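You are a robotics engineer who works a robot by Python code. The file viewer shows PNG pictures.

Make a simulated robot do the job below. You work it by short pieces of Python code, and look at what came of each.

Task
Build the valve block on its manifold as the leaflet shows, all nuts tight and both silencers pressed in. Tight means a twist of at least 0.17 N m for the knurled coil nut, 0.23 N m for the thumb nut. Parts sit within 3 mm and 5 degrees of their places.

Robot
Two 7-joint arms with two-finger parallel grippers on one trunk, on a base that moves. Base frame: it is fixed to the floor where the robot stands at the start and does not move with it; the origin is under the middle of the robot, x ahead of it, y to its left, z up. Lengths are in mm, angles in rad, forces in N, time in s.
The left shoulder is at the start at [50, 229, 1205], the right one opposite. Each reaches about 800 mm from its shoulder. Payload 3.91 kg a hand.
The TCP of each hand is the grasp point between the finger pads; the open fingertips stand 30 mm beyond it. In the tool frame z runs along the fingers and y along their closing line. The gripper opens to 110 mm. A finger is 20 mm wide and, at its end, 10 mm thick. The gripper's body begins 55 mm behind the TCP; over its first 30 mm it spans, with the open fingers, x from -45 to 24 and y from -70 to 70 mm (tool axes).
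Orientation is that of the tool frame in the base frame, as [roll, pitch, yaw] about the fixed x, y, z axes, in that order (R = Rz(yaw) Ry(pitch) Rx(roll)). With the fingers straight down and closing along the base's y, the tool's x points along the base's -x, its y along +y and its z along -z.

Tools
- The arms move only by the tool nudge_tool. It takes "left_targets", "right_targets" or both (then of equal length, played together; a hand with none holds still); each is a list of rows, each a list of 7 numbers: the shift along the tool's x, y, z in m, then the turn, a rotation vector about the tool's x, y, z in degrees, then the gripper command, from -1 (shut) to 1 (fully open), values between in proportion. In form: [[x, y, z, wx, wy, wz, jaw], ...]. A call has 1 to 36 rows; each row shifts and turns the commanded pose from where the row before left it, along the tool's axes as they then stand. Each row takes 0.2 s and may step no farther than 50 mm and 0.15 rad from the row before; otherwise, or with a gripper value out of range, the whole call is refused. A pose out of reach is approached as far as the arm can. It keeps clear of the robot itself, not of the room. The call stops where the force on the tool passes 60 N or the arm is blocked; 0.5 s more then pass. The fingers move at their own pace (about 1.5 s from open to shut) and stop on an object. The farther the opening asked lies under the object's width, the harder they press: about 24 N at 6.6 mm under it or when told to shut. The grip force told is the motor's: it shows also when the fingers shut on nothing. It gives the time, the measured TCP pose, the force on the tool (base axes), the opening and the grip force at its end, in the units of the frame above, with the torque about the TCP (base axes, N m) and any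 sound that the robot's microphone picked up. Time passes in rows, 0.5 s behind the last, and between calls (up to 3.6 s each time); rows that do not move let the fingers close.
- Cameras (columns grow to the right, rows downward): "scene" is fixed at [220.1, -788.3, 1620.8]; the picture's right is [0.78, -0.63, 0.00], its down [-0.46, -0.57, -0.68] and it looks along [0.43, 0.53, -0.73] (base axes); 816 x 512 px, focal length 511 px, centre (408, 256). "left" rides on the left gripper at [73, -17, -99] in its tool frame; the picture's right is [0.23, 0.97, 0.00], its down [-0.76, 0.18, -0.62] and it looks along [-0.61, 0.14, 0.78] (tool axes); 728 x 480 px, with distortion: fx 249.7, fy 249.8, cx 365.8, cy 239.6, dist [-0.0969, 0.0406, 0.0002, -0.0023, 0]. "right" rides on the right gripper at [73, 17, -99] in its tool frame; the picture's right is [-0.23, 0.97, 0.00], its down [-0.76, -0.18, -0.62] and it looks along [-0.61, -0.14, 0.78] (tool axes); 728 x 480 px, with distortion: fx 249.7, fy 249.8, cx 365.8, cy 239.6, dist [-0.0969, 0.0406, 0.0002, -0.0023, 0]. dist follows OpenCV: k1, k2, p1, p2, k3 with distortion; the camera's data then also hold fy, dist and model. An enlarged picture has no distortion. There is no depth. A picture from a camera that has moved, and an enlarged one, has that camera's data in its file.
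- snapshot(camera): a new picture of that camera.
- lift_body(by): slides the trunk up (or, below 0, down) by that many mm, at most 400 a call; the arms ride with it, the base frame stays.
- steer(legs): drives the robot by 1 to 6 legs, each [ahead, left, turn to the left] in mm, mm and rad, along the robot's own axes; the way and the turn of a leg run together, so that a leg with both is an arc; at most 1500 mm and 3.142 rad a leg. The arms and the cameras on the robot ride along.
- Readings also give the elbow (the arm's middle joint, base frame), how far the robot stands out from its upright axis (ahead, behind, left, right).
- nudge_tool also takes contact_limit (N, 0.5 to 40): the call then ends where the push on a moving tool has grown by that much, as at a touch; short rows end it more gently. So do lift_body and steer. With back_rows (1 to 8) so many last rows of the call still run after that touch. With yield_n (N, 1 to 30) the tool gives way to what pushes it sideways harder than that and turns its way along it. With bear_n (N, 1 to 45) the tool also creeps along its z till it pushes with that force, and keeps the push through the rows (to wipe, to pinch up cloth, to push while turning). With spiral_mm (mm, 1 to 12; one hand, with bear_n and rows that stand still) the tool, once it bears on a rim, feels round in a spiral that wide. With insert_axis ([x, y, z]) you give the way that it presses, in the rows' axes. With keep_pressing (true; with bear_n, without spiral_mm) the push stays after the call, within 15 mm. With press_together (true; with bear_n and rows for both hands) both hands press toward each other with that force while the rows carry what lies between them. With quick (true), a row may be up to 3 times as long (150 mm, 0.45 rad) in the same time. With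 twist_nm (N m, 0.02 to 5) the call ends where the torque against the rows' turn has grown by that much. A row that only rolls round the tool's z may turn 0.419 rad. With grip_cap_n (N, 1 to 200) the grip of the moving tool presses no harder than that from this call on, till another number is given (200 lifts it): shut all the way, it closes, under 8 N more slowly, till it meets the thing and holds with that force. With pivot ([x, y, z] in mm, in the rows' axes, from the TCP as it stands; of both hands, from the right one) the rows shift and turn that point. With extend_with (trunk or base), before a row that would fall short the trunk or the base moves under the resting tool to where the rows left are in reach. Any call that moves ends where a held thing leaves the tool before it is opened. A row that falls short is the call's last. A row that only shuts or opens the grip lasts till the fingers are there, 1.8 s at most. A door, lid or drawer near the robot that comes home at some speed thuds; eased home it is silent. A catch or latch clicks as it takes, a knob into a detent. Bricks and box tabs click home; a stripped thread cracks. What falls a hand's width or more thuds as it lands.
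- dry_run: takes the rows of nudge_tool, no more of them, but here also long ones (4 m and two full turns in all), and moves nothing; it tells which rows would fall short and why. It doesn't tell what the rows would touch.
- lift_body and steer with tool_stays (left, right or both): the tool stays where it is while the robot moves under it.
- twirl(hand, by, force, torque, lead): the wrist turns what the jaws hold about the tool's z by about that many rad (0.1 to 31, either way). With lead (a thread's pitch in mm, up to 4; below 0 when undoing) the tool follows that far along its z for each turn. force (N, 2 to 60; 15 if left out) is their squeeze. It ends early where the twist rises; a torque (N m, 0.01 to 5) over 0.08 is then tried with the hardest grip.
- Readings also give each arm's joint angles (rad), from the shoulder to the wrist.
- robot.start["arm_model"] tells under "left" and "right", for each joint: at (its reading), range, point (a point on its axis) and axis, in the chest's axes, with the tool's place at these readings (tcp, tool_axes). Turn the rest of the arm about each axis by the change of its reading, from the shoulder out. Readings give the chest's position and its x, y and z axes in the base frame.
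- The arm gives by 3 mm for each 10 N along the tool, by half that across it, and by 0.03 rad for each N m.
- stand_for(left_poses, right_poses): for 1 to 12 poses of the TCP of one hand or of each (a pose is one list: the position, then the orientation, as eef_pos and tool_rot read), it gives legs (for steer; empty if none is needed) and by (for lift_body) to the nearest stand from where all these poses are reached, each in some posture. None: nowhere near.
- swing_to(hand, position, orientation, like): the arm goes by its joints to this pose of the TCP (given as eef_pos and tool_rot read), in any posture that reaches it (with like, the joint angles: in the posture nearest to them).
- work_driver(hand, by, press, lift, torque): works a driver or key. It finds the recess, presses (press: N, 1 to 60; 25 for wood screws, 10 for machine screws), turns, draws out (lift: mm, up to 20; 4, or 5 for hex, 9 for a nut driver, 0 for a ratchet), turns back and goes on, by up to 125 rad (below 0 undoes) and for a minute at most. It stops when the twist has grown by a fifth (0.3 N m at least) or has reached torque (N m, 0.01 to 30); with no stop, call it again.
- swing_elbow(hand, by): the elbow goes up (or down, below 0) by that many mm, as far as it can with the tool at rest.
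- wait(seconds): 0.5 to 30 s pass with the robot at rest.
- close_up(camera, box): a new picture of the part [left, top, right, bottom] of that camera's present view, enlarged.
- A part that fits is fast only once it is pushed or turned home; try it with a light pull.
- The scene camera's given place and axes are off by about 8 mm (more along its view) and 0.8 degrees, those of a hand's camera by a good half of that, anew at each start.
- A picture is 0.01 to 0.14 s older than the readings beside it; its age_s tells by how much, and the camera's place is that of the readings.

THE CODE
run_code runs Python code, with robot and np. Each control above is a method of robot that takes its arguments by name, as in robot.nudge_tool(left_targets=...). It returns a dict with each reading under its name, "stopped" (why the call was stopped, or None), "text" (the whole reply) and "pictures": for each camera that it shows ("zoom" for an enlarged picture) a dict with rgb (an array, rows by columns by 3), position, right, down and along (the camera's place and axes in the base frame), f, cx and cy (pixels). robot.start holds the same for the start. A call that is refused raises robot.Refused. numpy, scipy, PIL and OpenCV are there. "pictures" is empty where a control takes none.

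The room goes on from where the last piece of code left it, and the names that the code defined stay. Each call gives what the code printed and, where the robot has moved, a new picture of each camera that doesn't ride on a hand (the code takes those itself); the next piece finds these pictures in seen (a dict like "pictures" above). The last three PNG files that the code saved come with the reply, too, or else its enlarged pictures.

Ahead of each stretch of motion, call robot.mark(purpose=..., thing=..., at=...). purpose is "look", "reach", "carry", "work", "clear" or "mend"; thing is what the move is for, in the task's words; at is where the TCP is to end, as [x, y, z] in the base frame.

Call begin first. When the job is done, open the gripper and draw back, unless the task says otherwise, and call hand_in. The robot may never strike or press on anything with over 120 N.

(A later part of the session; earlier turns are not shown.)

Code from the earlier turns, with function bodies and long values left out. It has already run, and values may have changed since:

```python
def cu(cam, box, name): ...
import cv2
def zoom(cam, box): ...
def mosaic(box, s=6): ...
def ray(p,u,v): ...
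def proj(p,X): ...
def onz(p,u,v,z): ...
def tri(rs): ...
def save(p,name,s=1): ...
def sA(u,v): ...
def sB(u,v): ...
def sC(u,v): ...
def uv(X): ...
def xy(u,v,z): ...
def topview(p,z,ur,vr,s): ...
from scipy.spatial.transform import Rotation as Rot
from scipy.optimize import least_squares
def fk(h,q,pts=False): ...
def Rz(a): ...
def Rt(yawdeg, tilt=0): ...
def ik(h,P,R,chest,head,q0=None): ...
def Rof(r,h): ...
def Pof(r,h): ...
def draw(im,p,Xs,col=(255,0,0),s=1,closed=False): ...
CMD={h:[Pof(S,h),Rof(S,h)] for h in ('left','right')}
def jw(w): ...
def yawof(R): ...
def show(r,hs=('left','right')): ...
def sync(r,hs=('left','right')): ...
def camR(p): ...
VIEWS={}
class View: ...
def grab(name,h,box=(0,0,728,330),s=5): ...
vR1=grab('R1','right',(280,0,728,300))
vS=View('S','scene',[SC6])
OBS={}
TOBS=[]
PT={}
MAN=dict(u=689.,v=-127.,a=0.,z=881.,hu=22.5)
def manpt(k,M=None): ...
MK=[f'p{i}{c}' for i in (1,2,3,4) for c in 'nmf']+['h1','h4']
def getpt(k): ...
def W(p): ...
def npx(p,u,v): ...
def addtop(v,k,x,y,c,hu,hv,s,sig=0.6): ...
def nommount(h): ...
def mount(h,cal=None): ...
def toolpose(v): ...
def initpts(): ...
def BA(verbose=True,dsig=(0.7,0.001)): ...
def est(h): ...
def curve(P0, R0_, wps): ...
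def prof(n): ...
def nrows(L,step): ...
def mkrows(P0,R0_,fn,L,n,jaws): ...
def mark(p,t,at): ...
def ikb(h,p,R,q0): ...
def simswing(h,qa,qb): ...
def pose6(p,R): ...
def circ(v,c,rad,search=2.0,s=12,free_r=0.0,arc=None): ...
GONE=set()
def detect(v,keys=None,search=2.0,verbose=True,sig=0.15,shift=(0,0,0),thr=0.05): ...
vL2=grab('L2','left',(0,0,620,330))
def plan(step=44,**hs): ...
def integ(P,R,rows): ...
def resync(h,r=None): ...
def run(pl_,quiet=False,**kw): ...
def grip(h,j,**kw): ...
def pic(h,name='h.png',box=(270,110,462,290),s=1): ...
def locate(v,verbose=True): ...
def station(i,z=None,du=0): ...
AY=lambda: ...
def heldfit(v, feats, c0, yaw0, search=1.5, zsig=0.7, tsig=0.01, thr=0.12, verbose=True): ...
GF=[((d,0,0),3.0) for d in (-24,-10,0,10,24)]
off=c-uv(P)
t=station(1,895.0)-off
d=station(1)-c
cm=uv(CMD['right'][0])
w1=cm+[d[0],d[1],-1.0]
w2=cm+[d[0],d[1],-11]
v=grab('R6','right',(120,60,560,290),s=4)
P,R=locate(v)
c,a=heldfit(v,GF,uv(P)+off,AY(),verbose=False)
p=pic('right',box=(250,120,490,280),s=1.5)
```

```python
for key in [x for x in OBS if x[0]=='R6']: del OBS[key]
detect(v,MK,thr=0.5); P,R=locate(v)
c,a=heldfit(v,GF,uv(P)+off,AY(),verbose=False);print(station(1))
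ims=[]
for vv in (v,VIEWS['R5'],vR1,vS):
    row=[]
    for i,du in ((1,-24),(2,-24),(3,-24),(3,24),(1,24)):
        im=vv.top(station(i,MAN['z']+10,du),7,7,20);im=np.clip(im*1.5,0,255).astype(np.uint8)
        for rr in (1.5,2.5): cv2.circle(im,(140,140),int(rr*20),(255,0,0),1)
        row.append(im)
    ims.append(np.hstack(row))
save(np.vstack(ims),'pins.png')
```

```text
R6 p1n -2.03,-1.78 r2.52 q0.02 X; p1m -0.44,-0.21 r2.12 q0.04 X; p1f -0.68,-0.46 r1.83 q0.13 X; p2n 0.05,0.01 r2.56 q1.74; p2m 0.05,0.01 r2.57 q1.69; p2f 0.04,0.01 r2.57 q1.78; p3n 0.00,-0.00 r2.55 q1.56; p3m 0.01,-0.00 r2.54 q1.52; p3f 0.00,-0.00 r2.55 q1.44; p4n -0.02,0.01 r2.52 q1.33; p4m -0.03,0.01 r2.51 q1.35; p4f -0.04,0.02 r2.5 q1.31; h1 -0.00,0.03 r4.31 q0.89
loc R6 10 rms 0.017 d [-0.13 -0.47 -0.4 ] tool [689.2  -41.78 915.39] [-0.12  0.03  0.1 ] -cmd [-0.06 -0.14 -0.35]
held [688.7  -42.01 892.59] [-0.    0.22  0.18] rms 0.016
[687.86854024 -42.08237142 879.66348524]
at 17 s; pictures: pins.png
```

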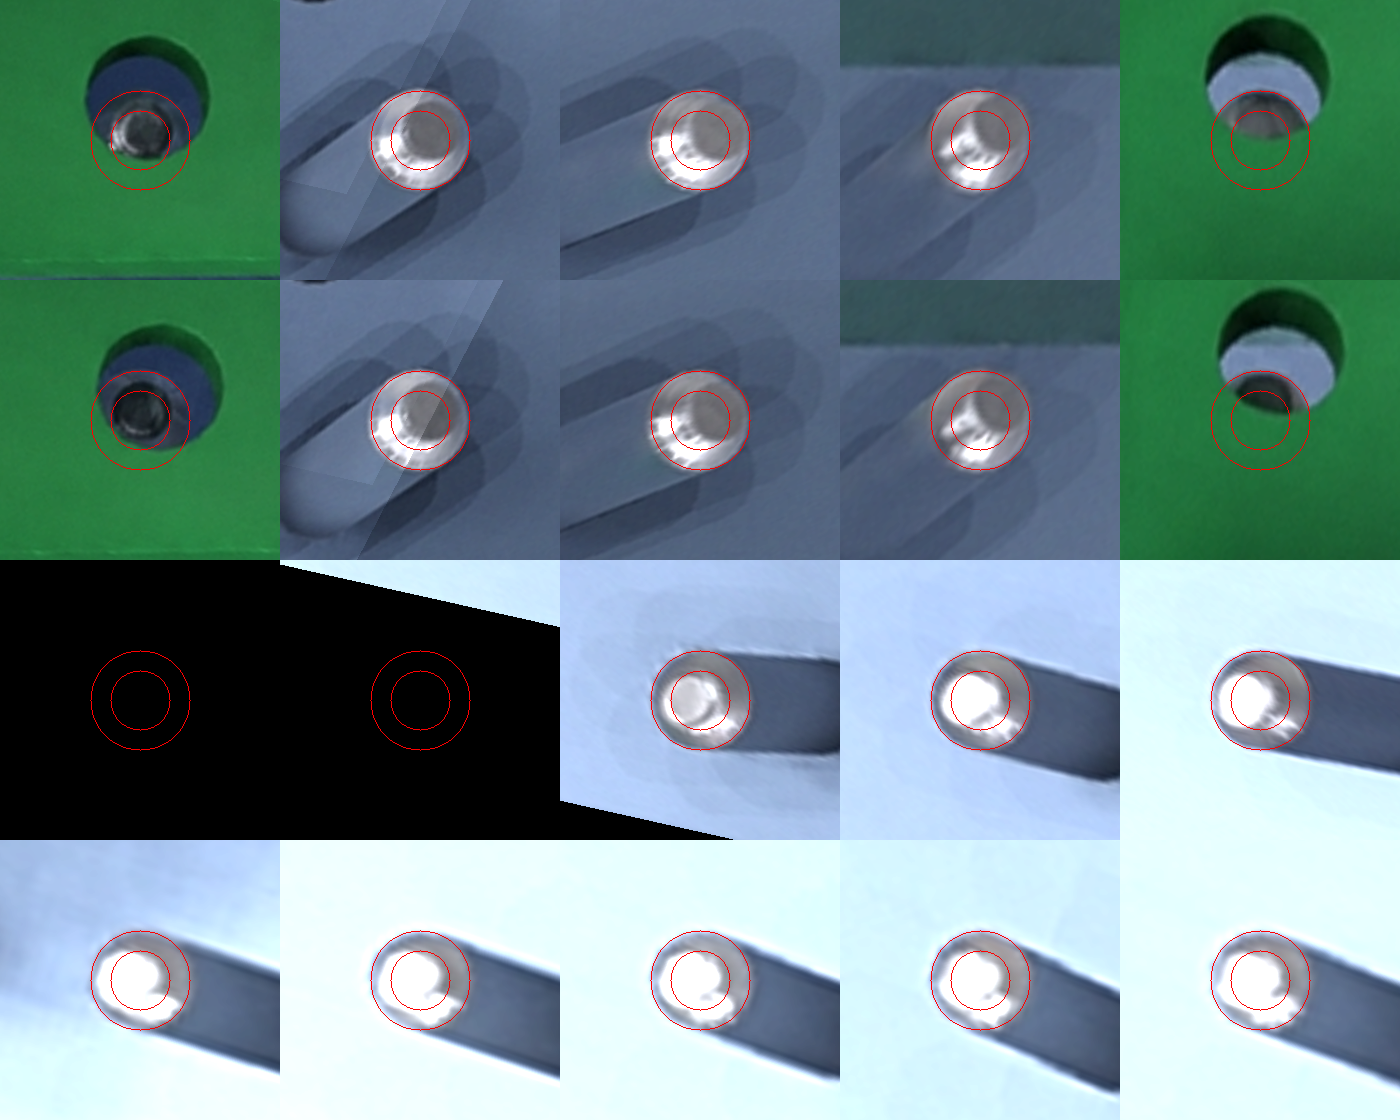

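```python
CMD['right']=[P,R]
d=station(1)-c;cm=uv(P)
w1=cm+[d[0],d[1],-0.3];w2=cm+[d[0],d[1],-9.5]
r=run(plan(step=2.0,right=dict(wps=[(w1,Rt(AY())),(w2,Rt(AY()))])),contact_limit=6)
def look(name,h,box=(120,60,560,290),s=4,keys=MK,search=2.5):
    v=grab(name,h,box,s=s)
    # start from the commanded pose
    P_,R_=toolpose(v); v.d[:3]+=0.6*(CMD[h][0]-P_)
    detect(v,keys,search=search,verbose=False,thr=0.45); locate(v,False)
    for key in [x for x in OBS if x[0]==name]: del OBS[key]
    detect(v,keys,search=0.75,verbose=False,thr=0.45)
    return (v,)+locate(v)
v,P,R=look('R7','right')
c,a=heldfit(v,GF,uv(P)+off,AY(),verbose=False)
p=pic('right',box=(250,120,490,280),s=1.5)
```

```text
t 19.1 stopped: stopped in row 9 (right hand): the force on the tool changed by as much as was asked; the commanded pose now lies on the row's line, as far along as the tool got
  right uv [687.7 -42.1 909.8] rpy [-0.09 -0.11 -0.03] w 25.4 g 13.5 F [-0.2  0.6  0.7] T [-0.02 -0.02 -0.01] q [ 1.57  0.41 -1.93  2.11 -1.76  1.27 -1.41]
  > right joints allow a turn about the tool's z of: [4.538, -1.571]
  > stopped in row 9 (right hand): the force on the tool changed by as much as was asked; the commanded pose now lies on the row's line, as far along as the tool got
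  cmd [687.56 -41.74 909.68] [-0.11 -0.11  0.04]
loc R7 10 rms 0.011 d [ 0.48 -0.    0.21] tool [687.97 -41.42 909.78] [-0.12 -0.11  0.1 ] -cmd [0.4  0.32 0.1 ]
held [691.   -42.64 881.74] [ 0.   -1.43  1.44] rms 0.273
at 19 s; pictures: scene, h.png
```

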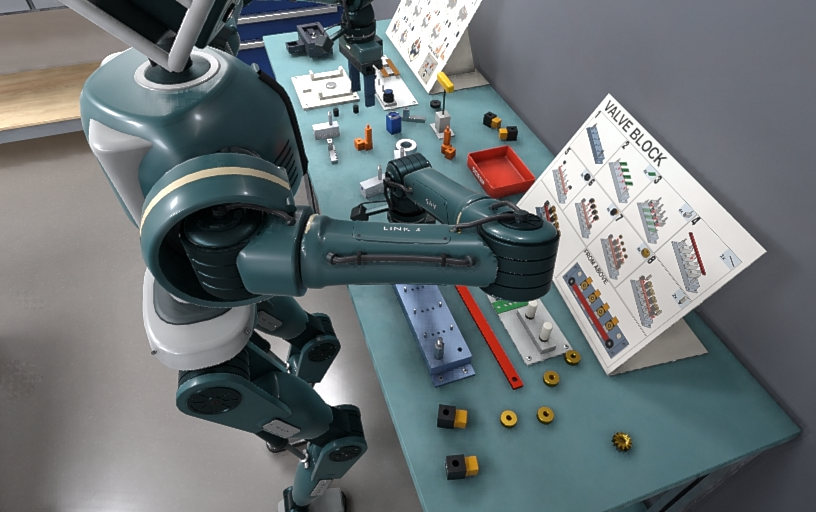

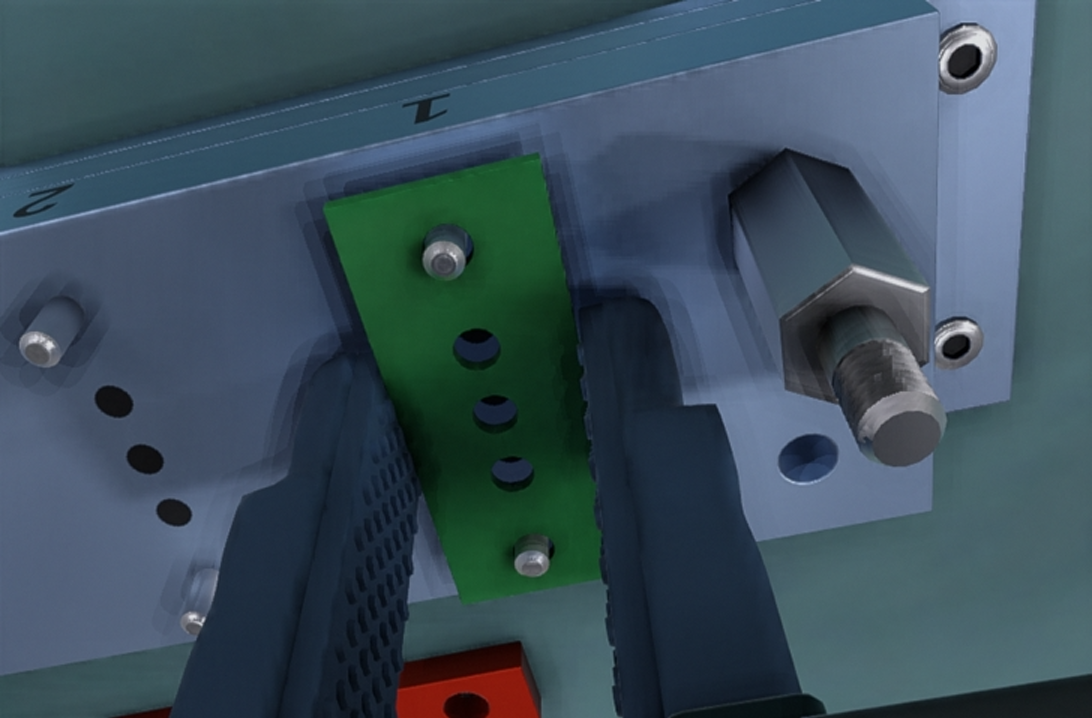

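```python
CMD['right']=[P,R]
def gpose(i):
    a,b=PT[f'g{i}n'],PT[f'g{i}f'];return (a+b)/2,float(np.degrees(np.arctan2(b[1]-a[1],b[0]-a[0])))
def here(h): return uv(CMD[h][0])
def release(h,w,thing,up):
    mark('clear',thing,here(h)+[0,0,up])
    return grip(h,jw(w),quiet=True)
release('right',33,'gasket',20)
g,ya=gpose(2);t=g+[0,0.2,24.5];print(t,ya)
c0=here('right')
mark('reach','gasket',t)
r=run(plan(step=36,right=dict(wps=[(c0+[0,0,20],Rt(AY())),((780,-38,945),Rt(ya)),(t+[-2,0,28],Rt(ya)),(t,Rt(ya))],jaw=jw(38),at=0.4)))
GK=lambda ii:[f'g{i}{c}' for i in ii for c in 'nambf']
v,P,R=look('R8','right',box=(120,90,520,300),keys=GK((2,3,4)))
print(uv(P)-t)
p=pic('right',box=(250,0,490,280),s=1.5)
```

```text
[863.69352243 -30.22732292 890.42791433] 0.17183092244708414
t 22.2 stopped: None
  right uv [864.5 -29.6 890.2] rpy [0.38 0.11 0.6 ] w 38.4 g 0.0 F [-0.9  0.   0.7] T [-0.01 -0.05  0.02] q [ 1.49  0.26 -1.84  1.38 -1.59  1.26 -2.02]
  > right joints allow a turn about the tool's z of: [4.887, -0.873]
  cmd [863.69 -30.23 890.43] [-0.    0.    0.17]
loc R8 8 rms 0.029 d [ 0.22 -0.03 -0.24] tool [863.24 -29.45 890.12] [0.23 0.06 0.62] -cmd [-0.45  0.78 -0.31]
[-0.45128979  0.78213297 -0.30760814]
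at 22 s; pictures: scene, h.png
```

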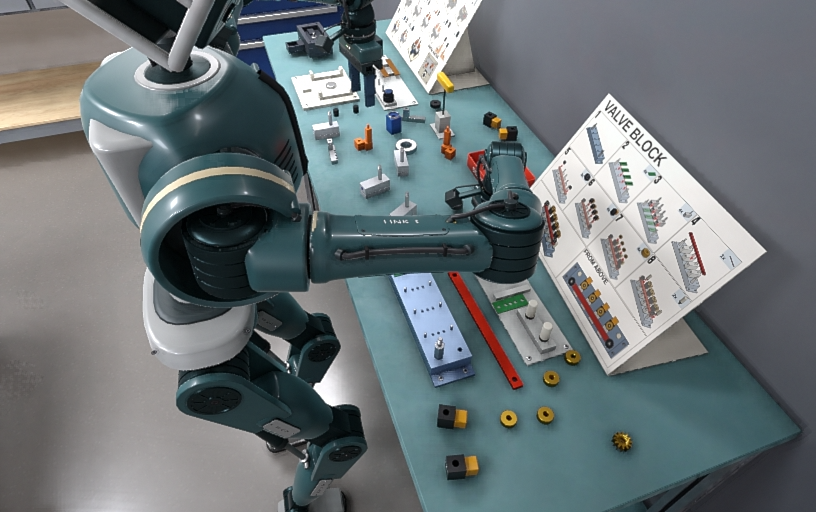

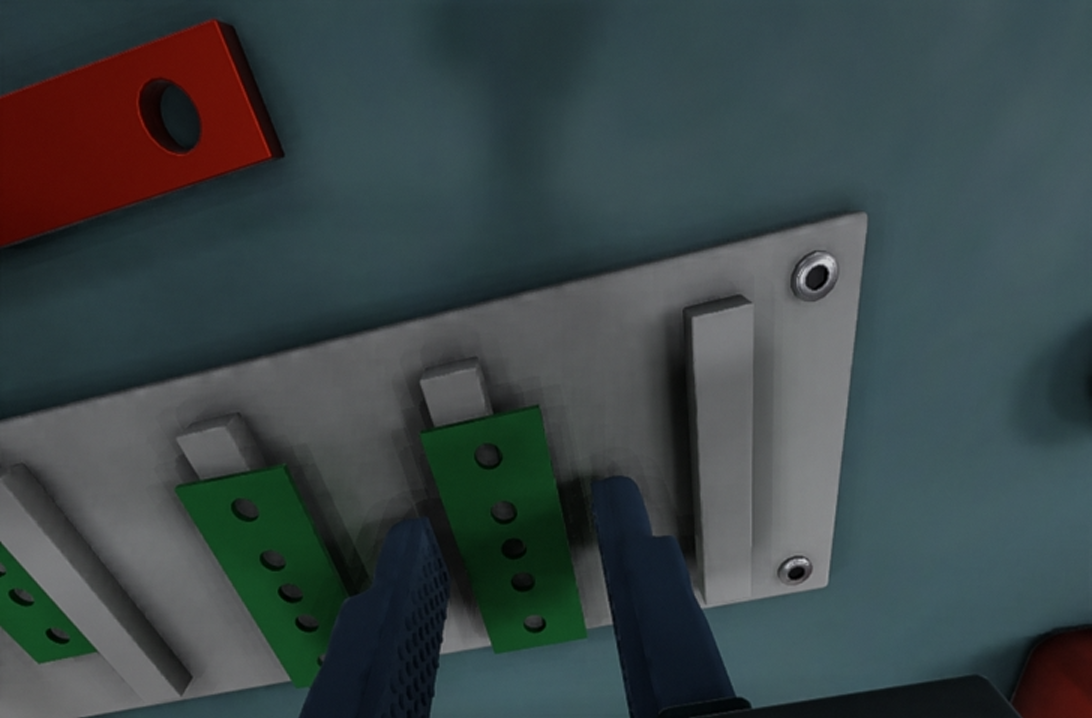

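```python
def gasket_carry(i,g,ya,P,tag):
    r=grip('right',-1,grip_cap_n=15,quiet=True);print('w',r['right_width'],r['right_grip_force'])
    for c in 'nambf': GONE.add(f'g{i}{c}')
    off=g-uv(P);off[1]=0
    t=station(i,MAN['z']+16.0)-off;c0=here('right')
    mark('carry','gasket',station(i,MAN['z']+30))
    mid=(c0+t)/2;mid[2]=943
    r=run(plan(step=36,right=dict(wps=[(c0+[-1,0,24],Rt(ya)),(mid,Rt(AY())),(t+[8,0,12],Rt(AY())),(t,Rt(AY()))])))
    v,P,R=look(tag,'right',box=(100,60,640,290))
    c,a=heldfit(v,GF,uv(P)+off,yawof(R)[2],verbose=False)
    print('corr',(station(i)-c).round(2),AY()-a[2])
    pic('right',box=(250,120,490,280))
    return v,P,R,c,a
v,P,R,c,a=gasket_carry(2,g,ya,P,'R9')
```

```text
w 25.4 10.2
t 25.3 stopped: None
  right uv [687.4 -93.8 919.2] rpy [0.21 0.23 0.31] w 25.4 g 14.1 F [ 0.1 -0.9 -0.5] T [ 0.    0.02 -0.01] q [ 1.59  0.61 -1.94  2.22 -1.78  1.27 -1.51]
  > right joints allow a turn about the tool's z of: [4.538, -1.396]
  cmd [687.6  -94.08 919.86] [-0.   0.   0.2]
loc R9 8 rms 0.043 d [ 0.31  0.57 -0.65] tool [687.   -94.44 918.91] [0.22 0.06 0.31] -cmd [-0.6  -0.36 -0.94]
held [687.54 -94.61 895.1 ] [-0.   -0.26  0.47] rms 0.023
corr [  0.51   0.53 -15.44] -0.27182109267369503
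at 25 s; pictures: scene, h.png
```

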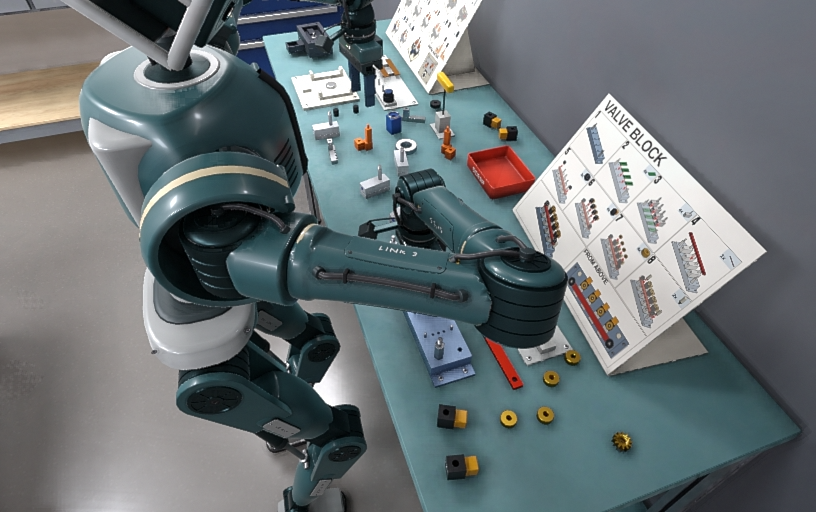

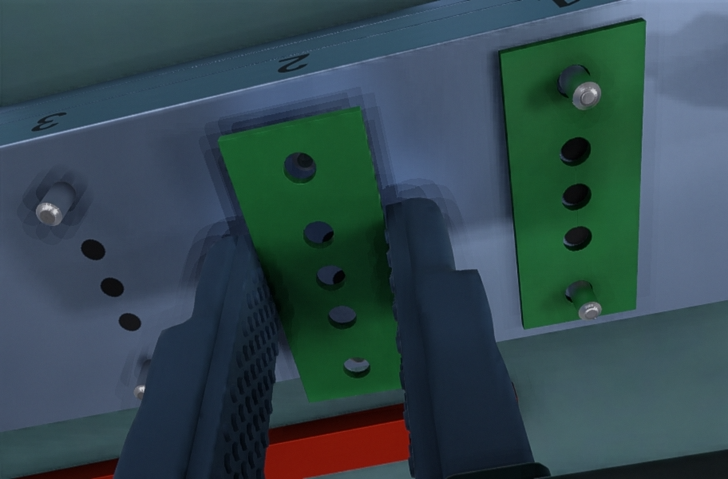

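```python
def lower(h,tgt,c,a,P,dz,ytgt,k=0.75,lim=7,step=2.5,first=-0.8):
    lag=uv(CMD[h][0]-P)
    d=tgt-c; d[:2]-=k*lag[:2]
    cm=here(h);Rn=Rz(np.radians(0.6*(ytgt-a[2])))@CMD[h][1]
    print('shift',d[:2].round(2))
    return run(plan(step=step,**{h:dict(wps=[(cm+[d[0],d[1],first],Rn),(cm+[d[0],d[1],dz],Rn)])}),contact_limit=lim)
r=lower('right',station(2),c,a,P,MAN['z']+30.3-here('right')[2],AY())
v,P,R=look('R10','right',box=(100,60,640,290))
pic('right',box=(250,120,490,280));
```

```text
shift [0.06 0.26]
t 26.9 stopped: None
  right uv [686.9 -93.1 910.4] rpy [0.32 0.23 0.31] w 25.4 g 13.9 F [ 0.1  0.4 -0.6] T [-0.03  0.02  0.01] q [ 1.57  0.6  -1.95  2.2  -1.8   1.26 -1.51]
  > right joints allow a turn about the tool's z of: [4.712, -1.571]
  cmd [687.66 -93.82 909.96] [0.   0.   0.04]
loc R10 8 rms 0.037 d [-1.15  0.59 -0.13] tool [687.17 -93.52 909.96] [ 0.21 -0.04  0.29] -cmd [-0.49  0.3  -0.01]
at 27 s; pictures: scene, h.png
```

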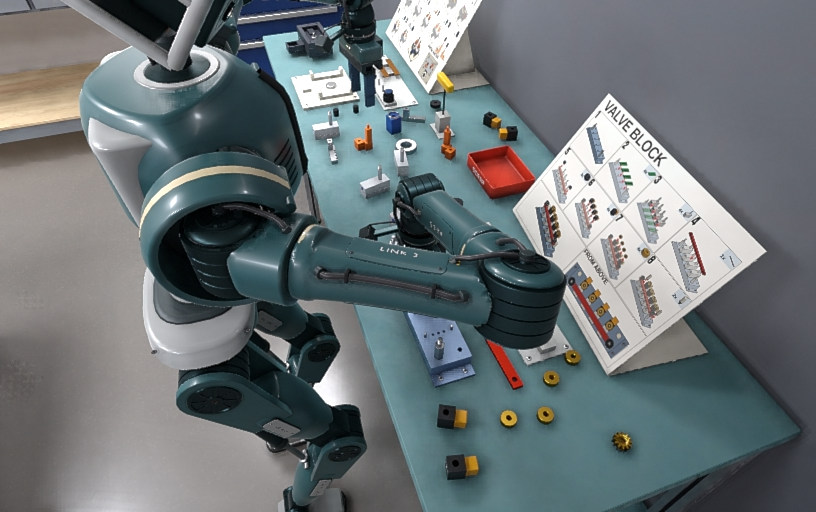

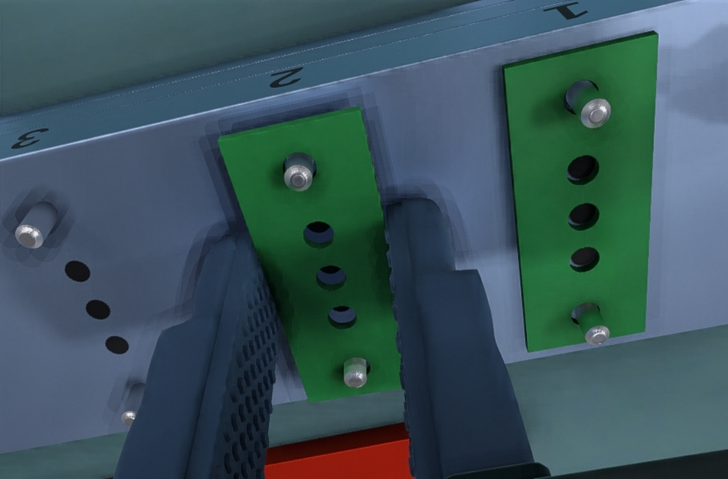

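```python
CMD['right']=[(P+CMD['right'][0])/2,R]
release('right',33,'gasket',20)
g,ya=gpose(3);t=g+[0,0.0,24.5];print(t,ya)
c0=here('right')
mark('reach','gasket',t)
r=run(plan(step=36,right=dict(wps=[(c0+[0,0,20],Rt(AY())),((780,-91,940),Rt(ya)),(t+[-2,0,28],Rt(ya)),(t,Rt(ya))],jaw=jw(38),at=0.4)))
v,P,R=look('R11','right',box=(120,60,520,300),keys=GK((3,4)))
print(uv(P)-t)
if np.abs(uv(P)-t).max()<1.5:
    v,P,R,c,a=gasket_carry(3,g,ya,P,'R12')
```

```text
[864.28996129 -88.36997547 890.36864395] -1.2728787460533804
t 30.1 stopped: None
  right uv [864.3 -88.7 889.7] rpy [ 0.03  0.23 -0.89] w 38.3 g 0.0 F [ 0.2 -0.9 -0.4] T [ 0.    0.02 -0.03] q [ 1.51  0.42 -1.87  1.48 -1.6   1.24 -2.05]
  > right joints allow a turn about the tool's z of: [5.061, -0.873]
  cmd [864.29 -88.37 890.37] [ 0.    0.   -1.27]
loc R11 7 rms 0.017 d [ 0.24  0.16 -0.33] tool [864.05 -88.16 889.41] [-0.04  0.21 -0.96] -cmd [-0.24  0.21 -0.96]
[-0.24145388  0.20549572 -0.96091648]
w 25.3 14.2
t 33.5 stopped: None
  right uv [ 686.9 -146.1  918.1] rpy [-0.09  0.29 -0.09] w 25.2 g 13.8 F [-0.7  0.4  0.5] T [-0.02  0.02  0.02] q [ 1.6   0.8  -1.97  2.27 -1.81  1.27 -1.64]
  > right joints allow a turn about the tool's z of: [4.712, -1.396]
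  cmd [ 687.99 -146.08  919.2 ] [0.  0.  0.2]
loc R12 5 rms 0.026 d [0.08 0.19 0.42] tool [ 687.4  -145.76  918.62] [-0.09  0.26  0.03] -cmd [-0.59  0.32 -0.58]
held [ 687.74 -146.03  895.18] [ 0.   -0.08  0.19] rms 0.017
corr [  0.49  -0.05 -15.52] 0.012582027046311034
at 34 s; pictures: scene, h.png
```

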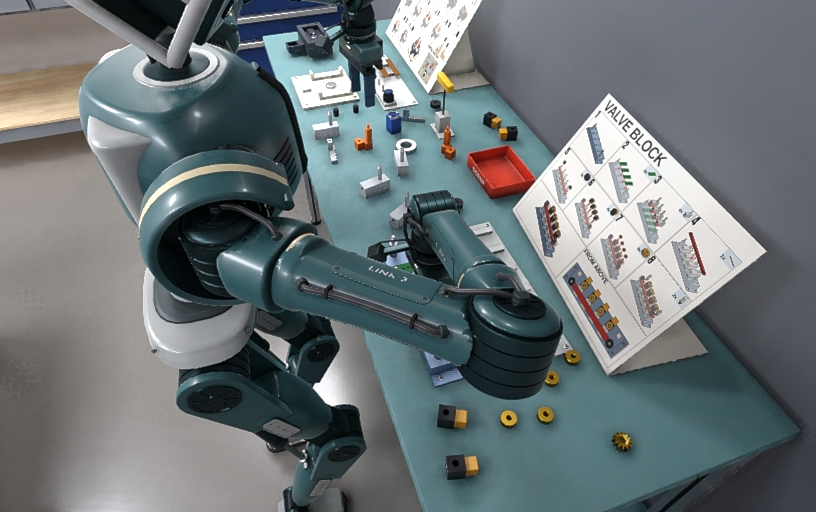

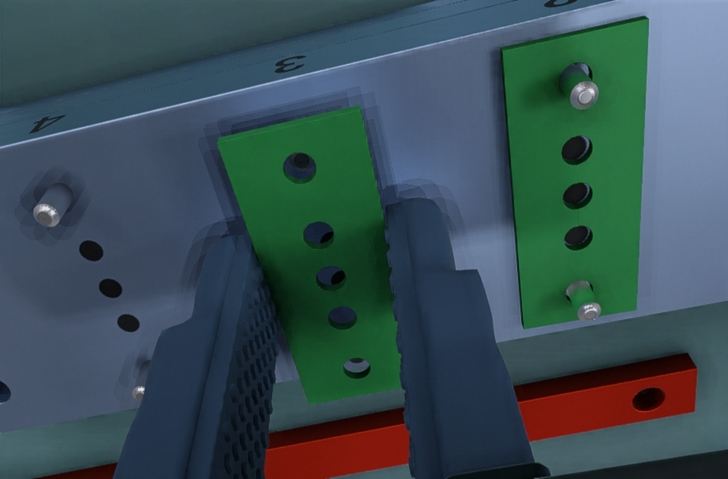

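```python
r=lower('right',station(3),c,a,P,MAN['z']+30.6-here('right')[2],AY(),k=0.5)
v,P,R=look('R13','right',box=(100,60,640,290))
pic('right','h0.png',box=(250,120,490,280))
g,ya=gpose(4);print(g,ya)
t=g+[0,-1.0,33]
c0=here('right')
pl_=plan(step=40,right=dict(wps=[(c0+[0,0,25],Rt(AY())),((790,-155,965),Rt(ya-70)),(t+[0,0,35],Rt(ya-90)),(t,Rt(ya-90))],jaw=jw(78),at=0.2))
print(len(pl_['right_targets']),robot.dry_run(**pl_)['text'])
save(VIEWS['R2'].top((850,-170,g[2]),55,60,6),'g4.png')
```

```text
shift [0.2  0.11]
t 34.9 stopped: None
  right uv [ 687.9 -146.6  910.4] rpy [ 0.03  0.17 -0.09] w 25.2 g 13.7 F [0.1 0.1 0. ] T [-0.    0.01  0.  ] q [ 1.58  0.8  -1.98  2.26 -1.83  1.26 -1.64]
  > right joints allow a turn about the tool's z of: [4.712, -1.396]
  cmd [ 688.19 -145.97  910.26] [0.   0.   0.21]
loc R13 5 rms 0.05 d [ 1.39 -0.22  0.87] tool [ 688.04 -146.28  910.11] [-0.    0.21  0.03] -cmd [-0.15 -0.31 -0.15]
[ 845.20784875 -165.01078244  856.93085895] 1.000864536057353
18 every row is in reach
at 35 s; pictures: scene, h0.png, g4.png
```

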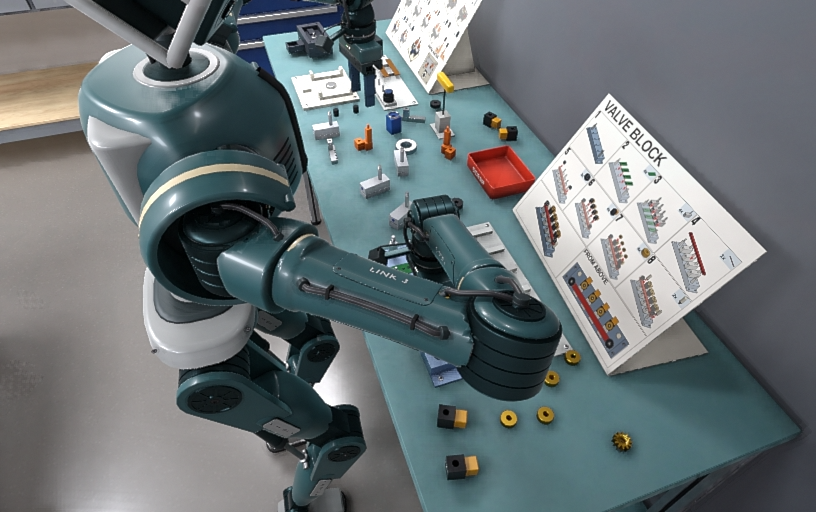

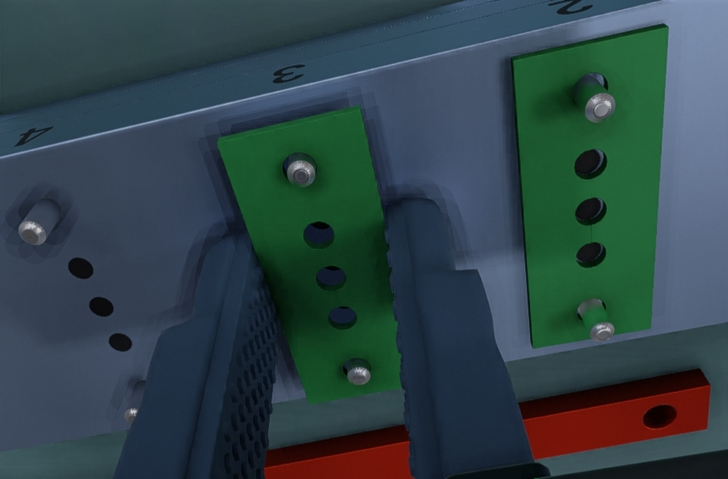

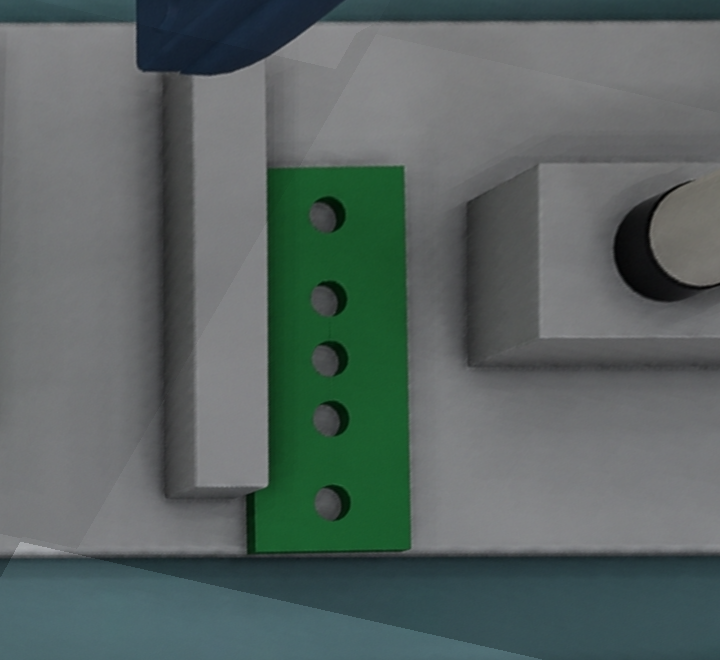

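```python
CMD['right']=[(P+CMD['right'][0])/2,Rot.from_matrix([R,CMD['right'][1]]).mean().as_matrix()]
release('right',33,'gasket',20)
t=g+[0,-1.0,33]
c0=here('right')
mark('reach','gasket',t-[0,0,6])
r=run(plan(step=40,right=dict(wps=[(c0+[0,0,25],Rt(AY())),((790,-155,965),Rt(ya-70)),(t+[0,0,35],Rt(ya-90)),(t,Rt(ya-90))],jaw=jw(78),at=0.2)))
v=grab('R14','right',(0,0,600,290),s=4)
detect(v,GK((4,))+['barL','barR','p4m','p4n','p4f','h4','n2','n1'],search=3,thr=0.3)
P,R=locate(v)
pic('right',box=(220,110,520,290),s=1.5);
```

```text
t 39.6 stopped: None
  right uv [ 845.8 -166.3  889.8] rpy [ -0.09  -0.17 -88.67] w 77.7 g 0.1 F [-0.1  0.3 -0.1] T [-0.02  0.03  0.  ] q [ 1.54  0.65 -1.91  1.64 -1.62  1.22 -0.59]
  > right joints allow a turn about the tool's z of: [3.491, -2.269]
  cmd [ 845.21 -166.01  889.93] [  0.   0. -89.]
R14 g4n -0.51,0.59 r2.99 q0.44; g4a -0.54,0.62 r3.01 q0.7; g4m -0.58,0.61 r3.0 q0.74; g4b -0.65,0.55 r3.0 q0.63; g4f -0.71,0.56 r3.01 q0.45; barL -0.33,0.26 r4.84 q0.78
loc R14 6 rms 0.017 d [ 0.64 -0.3   0.46] tool [ 845.88 -166.79  889.76] [ -0.18  -0.11 -88.69] -cmd [ 0.67 -0.78 -0.17]
at 40 s; pictures: scene, h.png
```

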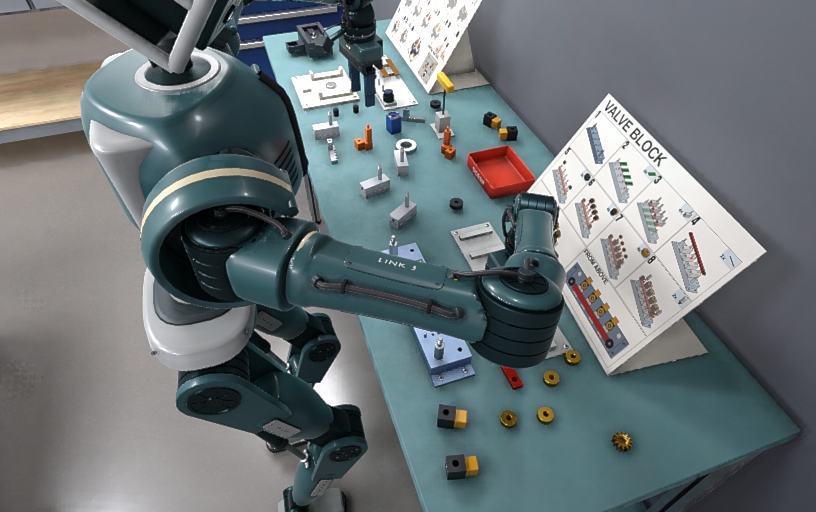

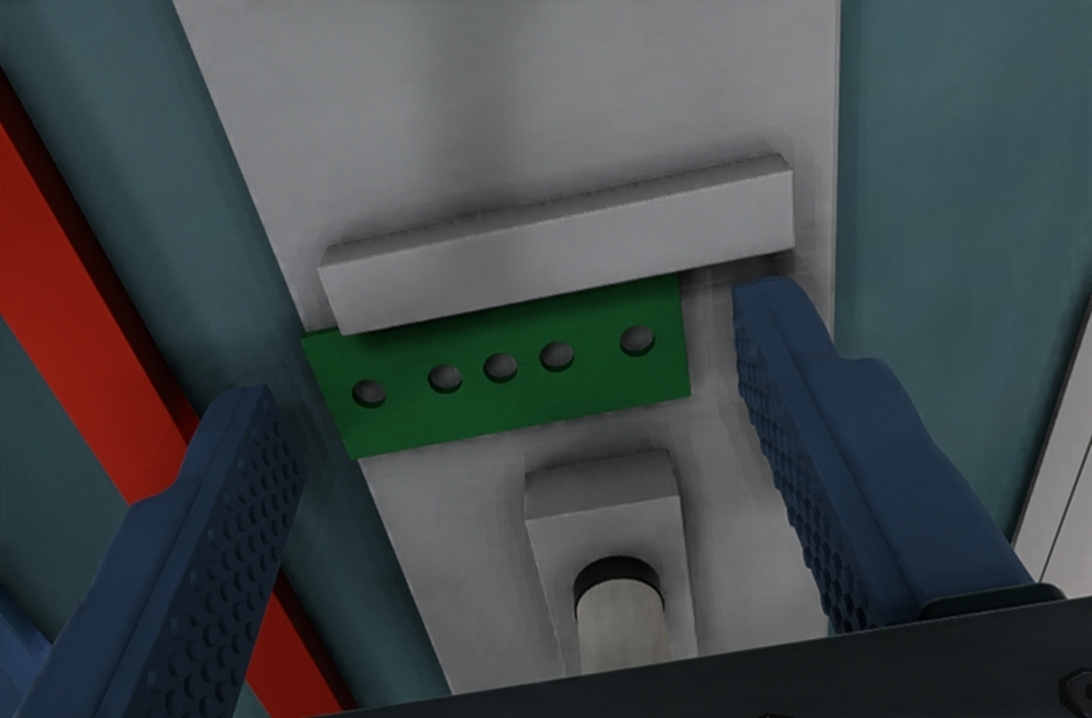

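```python
CMD['right']=[(P+CMD['right'][0])/2,Rot.from_matrix([R,CMD['right'][1]]).mean().as_matrix()]
t=np.array([g[0],g[1]-1.0,g[2]-3+30.5])
r=run(plan(step=2.5,right=dict(wps=[(t,Rt(ya-90))],jaw=jw(72))),contact_limit=4)
v,P,R=look('R15','right',box=(0,0,600,290),keys=GK((4,))+['barL'])
print(uv(P)-t)
if abs(uv(P)[2]-t[2]+0.0)<0.45:
    r=grip('right',-1,grip_cap_n=15)
pic('right',box=(220,110,520,290),s=1.5);
```

```text
t 40.8 stopped: None
  right uv [ 845.5 -166.1  884. ] rpy [-2.100e-01 -6.000e-02 -8.924e+01] w 71.5 g 0.1 F [-1.  -0.1  1.9] T [-0.05 -0.05 -0.02] q [ 1.53  0.65 -1.91  1.64 -1.63  1.21 -0.58]
  > right joints allow a turn about the tool's z of: [3.491, -2.269]
  cmd [ 845.21 -166.01  884.43] [  0.   0. -89.]
loc R15 5 rms 0.017 d [-0.34  0.08 -0.76] tool [ 845.95 -166.7   884.88] [-5.000e-02 -1.000e-01 -8.917e+01] -cmd [ 0.74 -0.69  0.45]
[ 0.73754084 -0.68787963  0.44823166]
t 41.5 stopped: None
  right uv [ 844.3 -167.4  885.1] rpy [-9.000e-02 -6.000e-02 -8.924e+01] w 63.6 g 14.3 F [ 0.5  0.3 -1.3] T [-0.01  0.03  0.  ] q [ 1.53  0.65 -1.91  1.64 -1.63  1.21 -0.58]
  > right joints allow a turn about the tool's z of: [3.491, -2.269]
  cmd [ 845.21 -166.01  884.43] [  0.   0. -89.]
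at 42 s; pictures: scene, h.png
```

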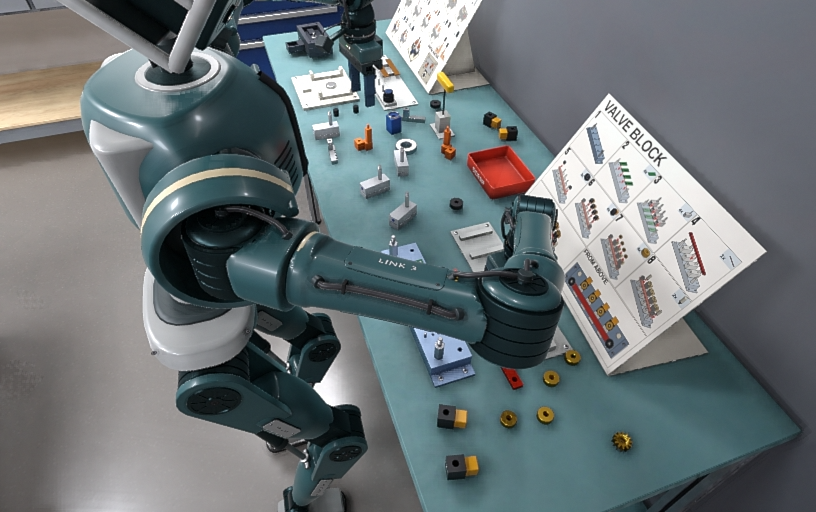

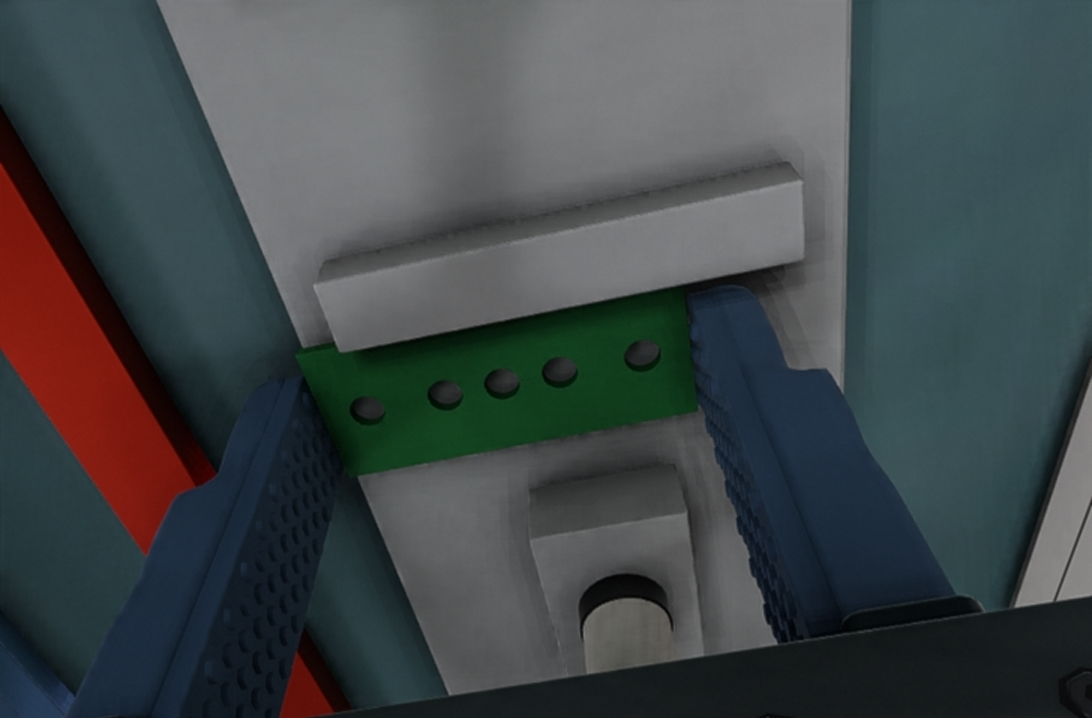

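```python
for c_ in 'nambf': GONE.add('g4'+c_)
off=g-uv(P);off[0]=0;print(off)
t=station(4,MAN['z']+16.0)-off;c0=here('right')
mark('carry','gasket',station(4,MAN['z']+30))
r=run(plan(step=30,right=dict(wps=[(c0+[0,-1.5,18],Rt(ya-90)),((800,-175,945),Rt(AY()-90)),(t+[14,1,17],Rt(AY()-90)),(t,Rt(AY()-90))])))
v,P,R=look('R16','right',box=(150,0,600,290))
c,a=heldfit(v,GF,uv(P)+off,yawof(R)[2]+90,verbose=True)
print('corr',(station(4)-c).round(2),AY()-a[2])
pic('right',box=(220,0,560,290),s=1.5);
```

```text
[  0.           1.68787963 -27.94823166]
t 44.0 stopped: None
  right uv [ 687.5 -199.6  923.8] rpy [  0.09  -0.   -89.75] w 63.6 g 14.8 F [ 0.3  0.2 -0.4] T [-0.    0.01  0.03] q [ 1.59  1.02 -1.96  2.32 -1.82  1.3  -0.25]
  > right joints allow a turn about the tool's z of: [3.316, -2.793]
  cmd [ 688.42 -199.77  923.61] [  0.    0.  -89.8]
loc R16 4 rms 0.024 d [-0.97 -0.34  0.64] tool [ 687.84 -199.7   923.46] [  0.11  -0.19 -89.68] -cmd [-0.58  0.07 -0.15]
    (-24, 0, 0) [-0.29 -0.2 ] r 3.01 q 0.5 True
    (-10, 0, 0) [-0.27 -0.26] r 3.0 q 0.44 True
    (0, 0, 0) [-0.27 -0.27] r 3.01 q 0.48 True
    (10, 0, 0) [-0.26 -0.29] r 3.02 q 0.6 True
    (24, 0, 0) [-0.21 -0.32] r 3.03 q 0.68 True
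held [ 687.6  -198.16  895.72] [-0.   -0.08  0.23] rms 0.009
corr [  0.81   0.08 -16.06] -0.02654365050187693
at 44 s; pictures: scene, h.png
```

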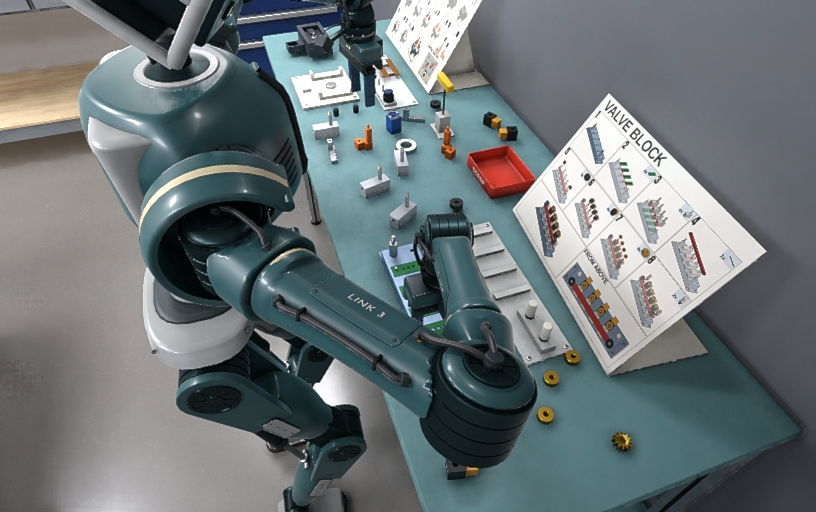

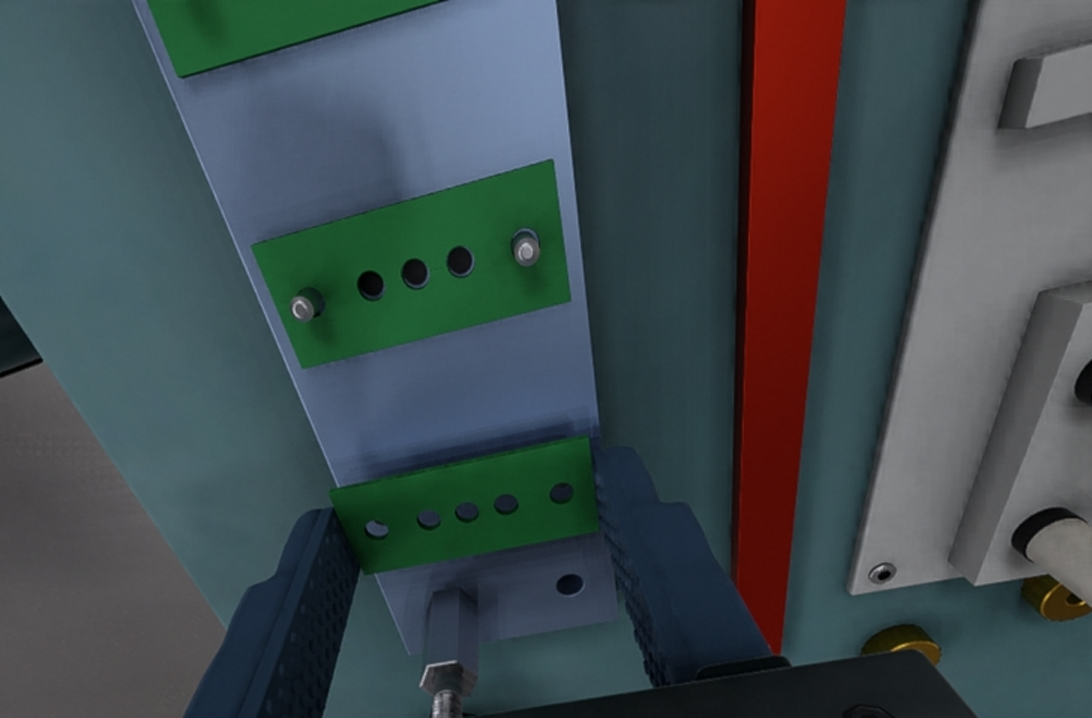

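```python
r=lower('right',station(4),c,a,P,MAN['z']+30.3-here('right')[2],AY(),k=0.4)
v,P,R=look('R17','right',box=(150,0,600,290))
pic('right',box=(220,0,560,290),s=1.2)
# valves from above, for planning
ims=[vv.top((730,300,MAN['z']-30+30),130,230,3) for vv in (vL2,vS)]
save(np.vstack(ims),'valves.png')
```

```text
shift [0.58 0.1 ]
t 46.0 stopped: None
  right uv [ 688.1 -199.9  909.7] rpy [  0.09  -0.   -89.75] w 63.6 g 14.2 F [-0.2 -0.6 -0.2] T [ 0.01  0.01 -0.01] q [ 1.56  1.01 -1.97  2.3  -1.86  1.28 -0.24]
  > right joints allow a turn about the tool's z of: [3.316, -2.793]
  cmd [ 689.   -199.66  909.96] [  0.     0.   -89.81]
loc R17 4 rms 0.039 d [ 0.27 -0.47 -0.05] tool [ 688.49 -199.7   910.35] [  0.12  -0.11 -89.68] -cmd [-0.51 -0.04  0.39]
at 46 s; pictures: scene, h.png, valves.png
```

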